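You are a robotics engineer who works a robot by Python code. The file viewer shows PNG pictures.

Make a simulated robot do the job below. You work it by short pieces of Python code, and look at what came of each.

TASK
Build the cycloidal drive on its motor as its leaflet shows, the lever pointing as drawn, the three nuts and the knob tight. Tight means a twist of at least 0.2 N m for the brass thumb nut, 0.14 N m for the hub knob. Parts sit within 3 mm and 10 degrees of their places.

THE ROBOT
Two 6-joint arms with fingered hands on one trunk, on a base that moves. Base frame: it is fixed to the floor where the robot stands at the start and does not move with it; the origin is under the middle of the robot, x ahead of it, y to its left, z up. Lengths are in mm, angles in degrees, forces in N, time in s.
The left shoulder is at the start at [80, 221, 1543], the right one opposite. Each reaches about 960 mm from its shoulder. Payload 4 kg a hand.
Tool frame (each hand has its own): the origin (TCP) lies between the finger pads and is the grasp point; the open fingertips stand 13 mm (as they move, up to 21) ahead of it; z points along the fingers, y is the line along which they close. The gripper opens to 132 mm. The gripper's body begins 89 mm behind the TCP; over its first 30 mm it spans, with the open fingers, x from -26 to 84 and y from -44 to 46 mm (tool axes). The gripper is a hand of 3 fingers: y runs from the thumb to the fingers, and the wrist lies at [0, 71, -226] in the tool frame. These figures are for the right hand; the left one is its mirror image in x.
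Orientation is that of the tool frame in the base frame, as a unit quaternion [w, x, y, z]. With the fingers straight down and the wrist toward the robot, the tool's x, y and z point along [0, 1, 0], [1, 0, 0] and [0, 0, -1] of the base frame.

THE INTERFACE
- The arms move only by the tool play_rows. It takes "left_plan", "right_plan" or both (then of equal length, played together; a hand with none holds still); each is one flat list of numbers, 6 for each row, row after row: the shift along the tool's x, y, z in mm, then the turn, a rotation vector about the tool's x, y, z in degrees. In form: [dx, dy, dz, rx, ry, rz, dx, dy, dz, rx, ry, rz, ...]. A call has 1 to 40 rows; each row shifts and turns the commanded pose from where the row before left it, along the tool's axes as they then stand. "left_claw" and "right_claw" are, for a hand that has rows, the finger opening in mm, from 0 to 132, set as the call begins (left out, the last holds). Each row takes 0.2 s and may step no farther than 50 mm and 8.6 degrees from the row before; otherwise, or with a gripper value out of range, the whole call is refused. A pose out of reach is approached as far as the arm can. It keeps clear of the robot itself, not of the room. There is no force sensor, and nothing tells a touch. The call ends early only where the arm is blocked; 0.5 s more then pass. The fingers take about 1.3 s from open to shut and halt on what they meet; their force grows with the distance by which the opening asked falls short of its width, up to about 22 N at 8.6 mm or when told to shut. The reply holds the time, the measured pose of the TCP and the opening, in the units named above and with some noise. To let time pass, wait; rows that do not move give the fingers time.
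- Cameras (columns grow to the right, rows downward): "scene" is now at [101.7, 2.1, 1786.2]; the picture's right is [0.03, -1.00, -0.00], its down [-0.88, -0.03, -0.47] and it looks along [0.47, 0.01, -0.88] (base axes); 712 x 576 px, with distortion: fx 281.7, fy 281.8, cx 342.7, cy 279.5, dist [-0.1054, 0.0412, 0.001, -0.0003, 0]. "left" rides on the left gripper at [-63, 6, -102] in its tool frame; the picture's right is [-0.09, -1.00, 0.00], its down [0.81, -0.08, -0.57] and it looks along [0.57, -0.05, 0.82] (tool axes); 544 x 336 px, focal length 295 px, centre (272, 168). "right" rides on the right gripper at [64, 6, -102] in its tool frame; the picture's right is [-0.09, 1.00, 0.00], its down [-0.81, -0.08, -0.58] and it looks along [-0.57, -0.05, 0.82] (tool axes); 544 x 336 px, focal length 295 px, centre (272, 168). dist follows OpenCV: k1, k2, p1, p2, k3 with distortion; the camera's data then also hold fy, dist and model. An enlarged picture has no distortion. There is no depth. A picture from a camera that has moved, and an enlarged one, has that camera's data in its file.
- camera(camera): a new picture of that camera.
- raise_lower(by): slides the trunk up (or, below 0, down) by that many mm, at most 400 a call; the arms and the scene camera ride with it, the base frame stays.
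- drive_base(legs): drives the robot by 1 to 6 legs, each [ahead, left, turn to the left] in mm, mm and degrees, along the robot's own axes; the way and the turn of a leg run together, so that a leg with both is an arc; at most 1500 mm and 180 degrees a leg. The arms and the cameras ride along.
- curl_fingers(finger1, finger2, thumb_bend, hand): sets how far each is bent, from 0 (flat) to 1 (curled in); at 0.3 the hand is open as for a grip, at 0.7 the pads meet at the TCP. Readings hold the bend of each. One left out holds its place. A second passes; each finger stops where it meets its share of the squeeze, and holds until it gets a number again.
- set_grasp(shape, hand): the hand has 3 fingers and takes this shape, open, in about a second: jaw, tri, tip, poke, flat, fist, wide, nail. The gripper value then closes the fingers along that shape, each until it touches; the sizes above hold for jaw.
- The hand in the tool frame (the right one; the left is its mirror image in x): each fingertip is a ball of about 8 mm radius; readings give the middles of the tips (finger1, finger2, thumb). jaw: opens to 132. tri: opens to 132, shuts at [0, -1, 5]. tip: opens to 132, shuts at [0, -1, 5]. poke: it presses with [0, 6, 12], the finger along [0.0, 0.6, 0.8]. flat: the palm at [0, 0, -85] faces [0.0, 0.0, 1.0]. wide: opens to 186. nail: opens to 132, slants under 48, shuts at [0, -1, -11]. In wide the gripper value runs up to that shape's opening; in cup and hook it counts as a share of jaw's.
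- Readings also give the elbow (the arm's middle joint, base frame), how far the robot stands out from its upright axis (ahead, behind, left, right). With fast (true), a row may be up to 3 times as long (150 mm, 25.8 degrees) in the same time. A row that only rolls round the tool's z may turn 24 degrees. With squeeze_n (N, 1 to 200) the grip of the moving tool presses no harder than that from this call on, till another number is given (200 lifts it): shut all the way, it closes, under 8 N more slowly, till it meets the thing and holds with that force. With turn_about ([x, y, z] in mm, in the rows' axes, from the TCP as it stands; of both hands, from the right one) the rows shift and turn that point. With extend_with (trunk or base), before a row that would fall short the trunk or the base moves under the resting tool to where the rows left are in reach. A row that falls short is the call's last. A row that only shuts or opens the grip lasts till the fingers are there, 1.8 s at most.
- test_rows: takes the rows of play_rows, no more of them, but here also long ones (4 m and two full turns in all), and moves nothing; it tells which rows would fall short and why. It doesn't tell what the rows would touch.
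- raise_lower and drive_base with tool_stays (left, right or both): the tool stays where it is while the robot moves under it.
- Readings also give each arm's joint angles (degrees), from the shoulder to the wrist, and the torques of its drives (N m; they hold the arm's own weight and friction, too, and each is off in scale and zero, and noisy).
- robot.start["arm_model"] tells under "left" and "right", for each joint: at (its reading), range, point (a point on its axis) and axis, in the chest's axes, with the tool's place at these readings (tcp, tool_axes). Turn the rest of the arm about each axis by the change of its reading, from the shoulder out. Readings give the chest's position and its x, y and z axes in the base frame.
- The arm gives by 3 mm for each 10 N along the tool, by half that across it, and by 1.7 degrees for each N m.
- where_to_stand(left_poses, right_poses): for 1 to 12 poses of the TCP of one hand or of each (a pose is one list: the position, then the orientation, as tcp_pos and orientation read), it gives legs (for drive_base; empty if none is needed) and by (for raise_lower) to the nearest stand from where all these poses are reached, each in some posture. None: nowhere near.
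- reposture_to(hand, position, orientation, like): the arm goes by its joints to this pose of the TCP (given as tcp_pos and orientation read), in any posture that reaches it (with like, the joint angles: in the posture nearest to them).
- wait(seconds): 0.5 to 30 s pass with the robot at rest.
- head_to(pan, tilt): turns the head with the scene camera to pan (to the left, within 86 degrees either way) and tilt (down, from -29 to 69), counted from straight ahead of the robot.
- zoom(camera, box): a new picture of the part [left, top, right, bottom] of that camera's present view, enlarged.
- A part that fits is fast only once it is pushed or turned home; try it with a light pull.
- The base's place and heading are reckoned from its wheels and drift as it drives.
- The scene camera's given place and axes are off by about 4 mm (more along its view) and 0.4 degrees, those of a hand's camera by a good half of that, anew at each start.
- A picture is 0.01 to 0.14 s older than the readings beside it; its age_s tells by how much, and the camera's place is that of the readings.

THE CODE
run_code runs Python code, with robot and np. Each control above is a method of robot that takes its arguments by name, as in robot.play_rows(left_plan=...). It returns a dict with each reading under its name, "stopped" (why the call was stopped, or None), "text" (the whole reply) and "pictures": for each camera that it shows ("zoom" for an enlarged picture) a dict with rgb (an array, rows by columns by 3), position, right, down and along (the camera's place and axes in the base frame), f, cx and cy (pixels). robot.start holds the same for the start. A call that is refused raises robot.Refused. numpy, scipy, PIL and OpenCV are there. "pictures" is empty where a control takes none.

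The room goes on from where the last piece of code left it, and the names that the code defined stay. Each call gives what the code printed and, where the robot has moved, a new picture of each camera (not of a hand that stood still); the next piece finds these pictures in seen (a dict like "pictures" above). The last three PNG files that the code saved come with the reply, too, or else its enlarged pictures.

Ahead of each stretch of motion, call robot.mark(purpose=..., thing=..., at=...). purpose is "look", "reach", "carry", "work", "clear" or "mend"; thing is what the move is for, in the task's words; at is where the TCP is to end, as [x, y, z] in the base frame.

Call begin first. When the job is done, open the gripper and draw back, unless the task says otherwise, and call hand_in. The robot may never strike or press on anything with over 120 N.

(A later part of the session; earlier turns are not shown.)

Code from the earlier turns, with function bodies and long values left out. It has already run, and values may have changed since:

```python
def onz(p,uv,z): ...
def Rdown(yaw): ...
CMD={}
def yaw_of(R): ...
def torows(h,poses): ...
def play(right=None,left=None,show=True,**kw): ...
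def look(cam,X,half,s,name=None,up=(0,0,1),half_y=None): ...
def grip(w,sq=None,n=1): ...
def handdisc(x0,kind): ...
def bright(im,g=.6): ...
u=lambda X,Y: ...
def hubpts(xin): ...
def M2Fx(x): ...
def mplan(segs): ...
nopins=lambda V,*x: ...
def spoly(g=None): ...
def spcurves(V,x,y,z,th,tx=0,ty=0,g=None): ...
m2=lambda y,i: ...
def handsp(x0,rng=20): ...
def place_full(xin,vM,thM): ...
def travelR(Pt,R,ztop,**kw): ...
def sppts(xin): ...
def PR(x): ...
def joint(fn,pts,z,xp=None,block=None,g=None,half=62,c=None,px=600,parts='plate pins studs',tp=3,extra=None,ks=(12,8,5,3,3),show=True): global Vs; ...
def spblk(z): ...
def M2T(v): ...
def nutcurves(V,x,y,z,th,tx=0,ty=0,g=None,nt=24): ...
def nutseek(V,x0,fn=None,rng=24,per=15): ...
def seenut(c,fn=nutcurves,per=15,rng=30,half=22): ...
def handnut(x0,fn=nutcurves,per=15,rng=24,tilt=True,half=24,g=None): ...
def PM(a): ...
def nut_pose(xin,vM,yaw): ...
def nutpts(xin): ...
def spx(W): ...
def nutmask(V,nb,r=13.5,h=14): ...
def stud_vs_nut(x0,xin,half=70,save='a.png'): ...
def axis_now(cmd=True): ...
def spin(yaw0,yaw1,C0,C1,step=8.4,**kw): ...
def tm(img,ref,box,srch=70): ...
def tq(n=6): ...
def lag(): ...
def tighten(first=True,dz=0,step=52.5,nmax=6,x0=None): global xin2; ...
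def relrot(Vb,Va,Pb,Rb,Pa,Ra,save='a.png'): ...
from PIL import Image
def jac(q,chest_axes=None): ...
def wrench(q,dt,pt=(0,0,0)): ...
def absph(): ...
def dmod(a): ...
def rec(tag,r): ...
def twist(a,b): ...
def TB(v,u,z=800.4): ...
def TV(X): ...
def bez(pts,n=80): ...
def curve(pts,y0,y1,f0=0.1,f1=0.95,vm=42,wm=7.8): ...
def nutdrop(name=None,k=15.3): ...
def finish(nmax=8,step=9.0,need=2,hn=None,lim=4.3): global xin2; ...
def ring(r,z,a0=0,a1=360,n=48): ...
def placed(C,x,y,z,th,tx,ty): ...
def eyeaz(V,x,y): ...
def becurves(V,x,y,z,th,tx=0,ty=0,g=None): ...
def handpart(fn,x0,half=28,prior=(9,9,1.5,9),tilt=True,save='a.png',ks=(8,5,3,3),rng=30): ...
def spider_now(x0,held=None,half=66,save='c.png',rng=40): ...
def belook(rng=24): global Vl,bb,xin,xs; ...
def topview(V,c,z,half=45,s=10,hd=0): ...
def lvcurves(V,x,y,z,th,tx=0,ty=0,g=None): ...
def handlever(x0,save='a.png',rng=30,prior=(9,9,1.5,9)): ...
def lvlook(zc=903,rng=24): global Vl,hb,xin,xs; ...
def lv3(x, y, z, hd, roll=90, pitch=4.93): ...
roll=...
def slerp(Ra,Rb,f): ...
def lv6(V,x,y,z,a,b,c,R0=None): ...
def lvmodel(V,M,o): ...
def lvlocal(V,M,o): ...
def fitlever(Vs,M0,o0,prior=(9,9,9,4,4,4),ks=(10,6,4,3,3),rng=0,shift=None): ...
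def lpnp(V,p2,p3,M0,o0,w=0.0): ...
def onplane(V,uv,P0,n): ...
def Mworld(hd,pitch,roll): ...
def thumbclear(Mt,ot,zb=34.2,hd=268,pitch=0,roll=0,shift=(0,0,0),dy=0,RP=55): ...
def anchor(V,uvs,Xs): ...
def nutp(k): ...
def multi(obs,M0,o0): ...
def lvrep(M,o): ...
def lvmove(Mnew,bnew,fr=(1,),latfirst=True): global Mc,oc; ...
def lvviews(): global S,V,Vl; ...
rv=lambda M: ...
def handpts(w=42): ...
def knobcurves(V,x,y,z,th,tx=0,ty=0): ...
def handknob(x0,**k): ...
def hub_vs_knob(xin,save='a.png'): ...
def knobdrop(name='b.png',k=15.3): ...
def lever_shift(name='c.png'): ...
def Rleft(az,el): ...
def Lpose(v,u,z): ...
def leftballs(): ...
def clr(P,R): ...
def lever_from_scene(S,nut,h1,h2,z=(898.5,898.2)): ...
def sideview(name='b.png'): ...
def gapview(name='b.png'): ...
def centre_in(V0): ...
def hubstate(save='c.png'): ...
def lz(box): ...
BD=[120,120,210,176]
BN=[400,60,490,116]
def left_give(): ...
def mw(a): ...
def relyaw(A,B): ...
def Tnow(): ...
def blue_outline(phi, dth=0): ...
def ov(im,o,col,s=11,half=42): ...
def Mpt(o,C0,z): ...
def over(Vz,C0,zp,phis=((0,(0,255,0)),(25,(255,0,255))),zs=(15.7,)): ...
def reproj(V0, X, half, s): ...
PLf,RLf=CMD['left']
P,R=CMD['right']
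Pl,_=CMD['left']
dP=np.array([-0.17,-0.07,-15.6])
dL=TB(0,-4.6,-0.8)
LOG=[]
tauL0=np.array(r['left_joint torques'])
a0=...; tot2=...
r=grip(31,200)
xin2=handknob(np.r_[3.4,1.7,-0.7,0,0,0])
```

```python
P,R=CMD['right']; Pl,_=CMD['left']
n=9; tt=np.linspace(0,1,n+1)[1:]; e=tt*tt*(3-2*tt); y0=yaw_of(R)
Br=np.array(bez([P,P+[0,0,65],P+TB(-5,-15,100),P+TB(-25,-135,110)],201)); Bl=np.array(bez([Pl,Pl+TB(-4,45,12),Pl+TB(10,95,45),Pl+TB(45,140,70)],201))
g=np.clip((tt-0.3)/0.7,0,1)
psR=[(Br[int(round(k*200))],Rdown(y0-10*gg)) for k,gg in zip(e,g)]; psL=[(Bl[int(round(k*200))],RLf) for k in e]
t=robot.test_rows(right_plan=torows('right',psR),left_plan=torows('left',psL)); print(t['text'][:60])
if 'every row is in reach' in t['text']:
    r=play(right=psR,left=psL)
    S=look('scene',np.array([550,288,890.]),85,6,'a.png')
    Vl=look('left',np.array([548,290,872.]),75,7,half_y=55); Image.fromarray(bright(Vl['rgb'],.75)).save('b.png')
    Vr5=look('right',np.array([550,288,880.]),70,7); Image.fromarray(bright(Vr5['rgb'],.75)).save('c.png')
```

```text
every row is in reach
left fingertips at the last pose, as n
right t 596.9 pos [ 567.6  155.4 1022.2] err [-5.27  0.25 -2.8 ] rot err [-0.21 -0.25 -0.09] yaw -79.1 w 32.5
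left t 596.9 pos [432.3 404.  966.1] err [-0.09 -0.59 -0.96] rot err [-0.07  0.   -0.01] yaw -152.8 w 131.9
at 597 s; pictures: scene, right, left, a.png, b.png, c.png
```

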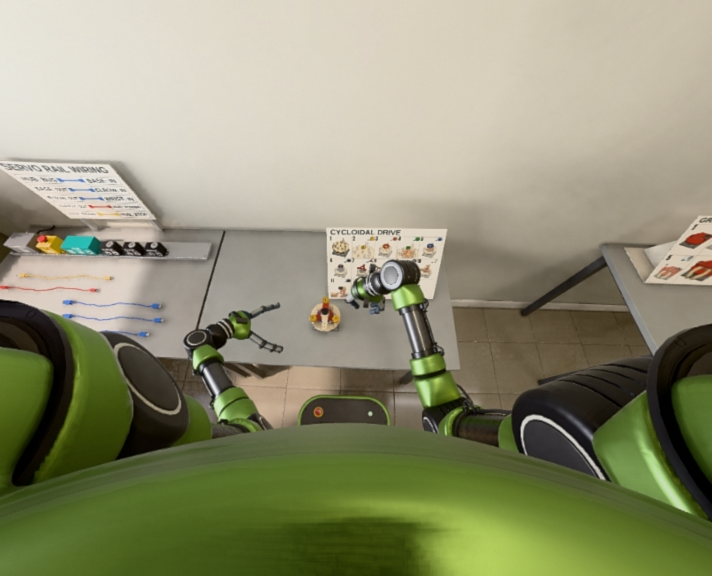

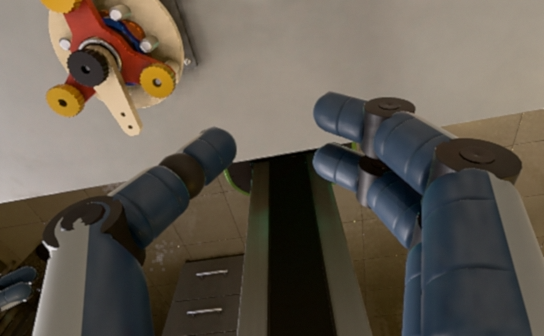

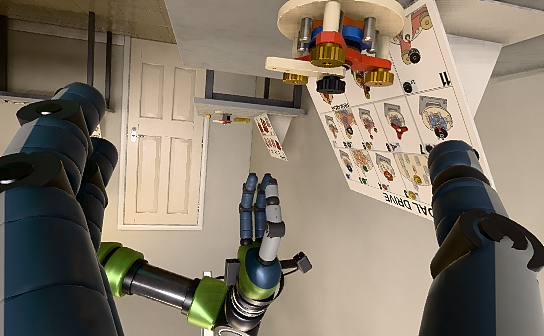

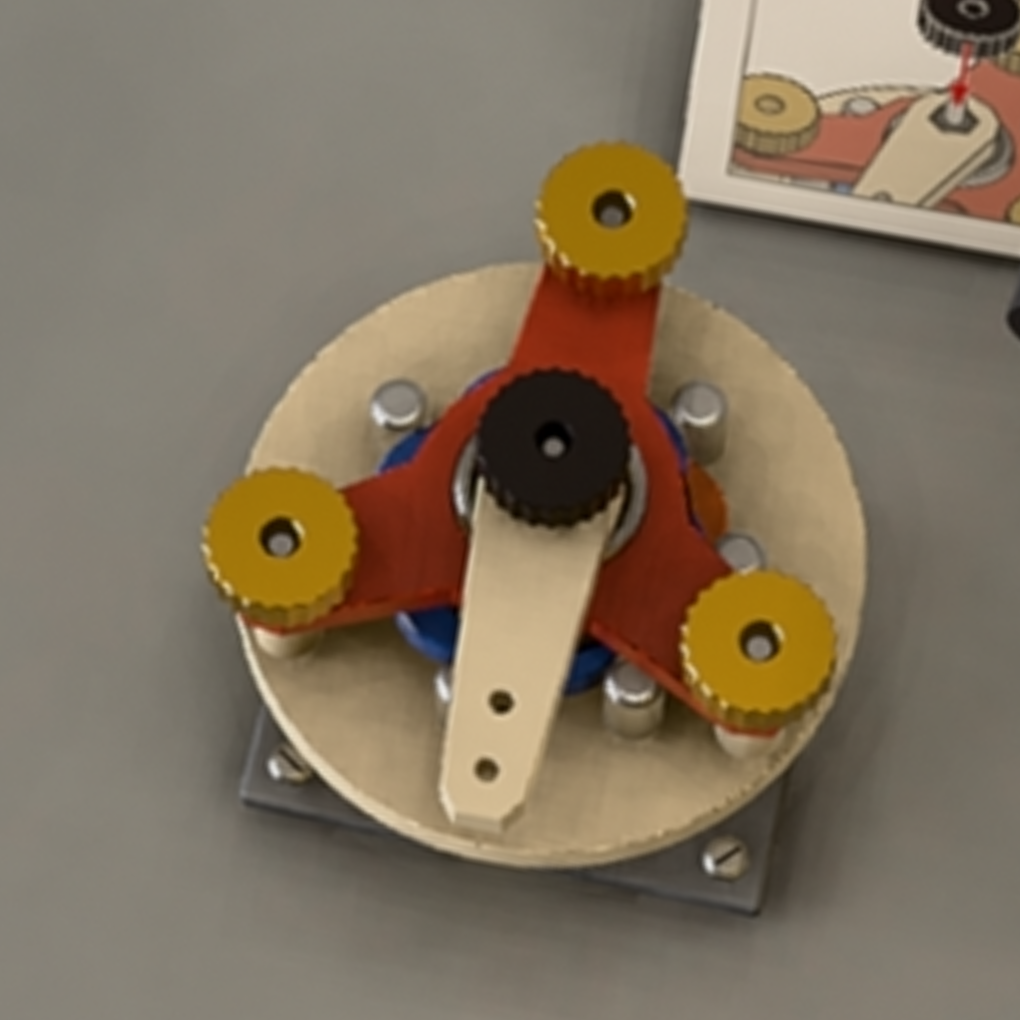

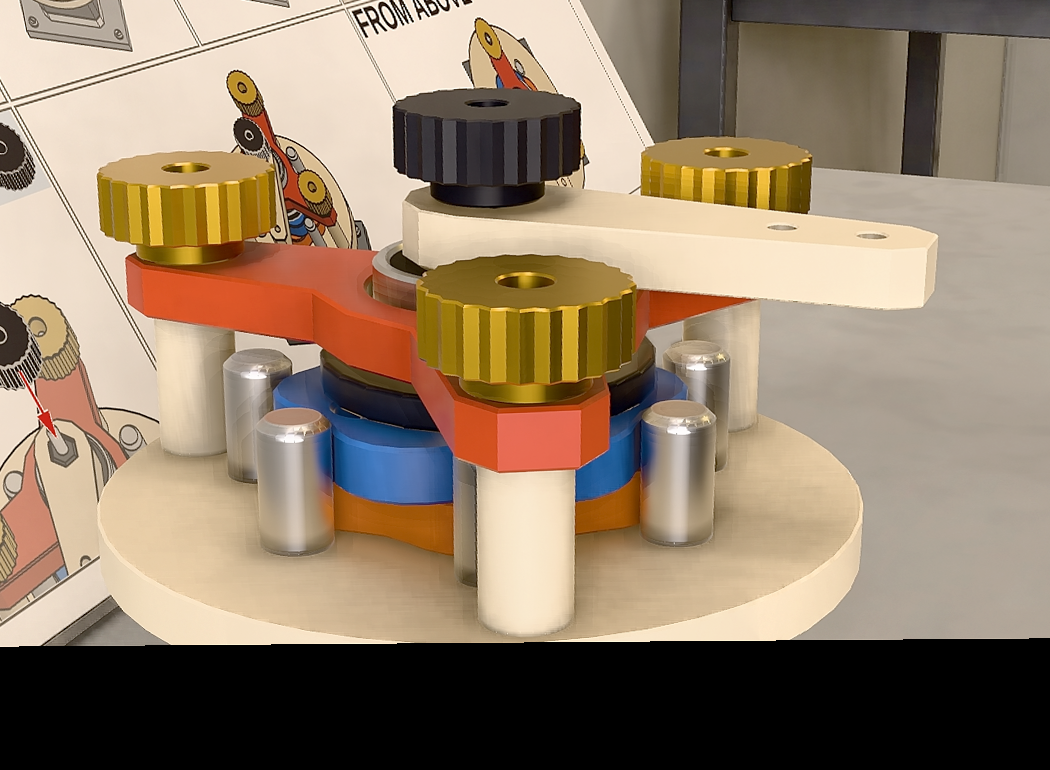

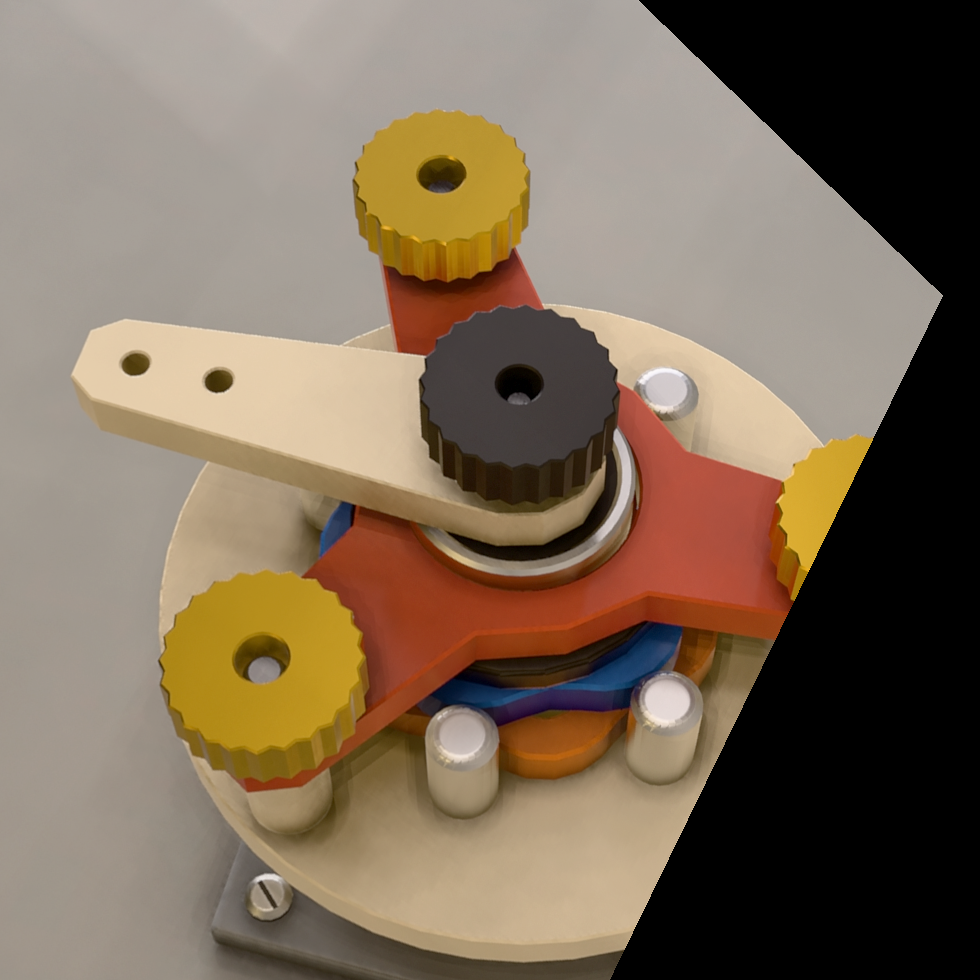

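```python
N=[onz(S,uv,901.5)[:2] for uv in ((611,207),(280,537),(759,640))]; c0=np.mean(N,0)
far=np.degrees(np.arctan2(*(N[0]-c0)[::-1]))%360
for uv in ((501,701),(486,769)):
    p=onz(S,uv,899.5)[:2]-c0; print('lever off the drawn direction',round(np.degrees(np.arctan2(p[1],p[0]))%360-far-180,1),'r',round(np.linalg.norm(p),1))
print('knob off axis',onz(S,(553,439),913.5)[:2]-c0)
```

```text
lever off the drawn direction 1.8 r 42.4
lever off the drawn direction 1.7 r 54.3
knob off axis [-0.86 -0.97]
at 597 s; pictures: none, as the robot has not moved
```

Request:
hand_in()

```text
Handed in.
```

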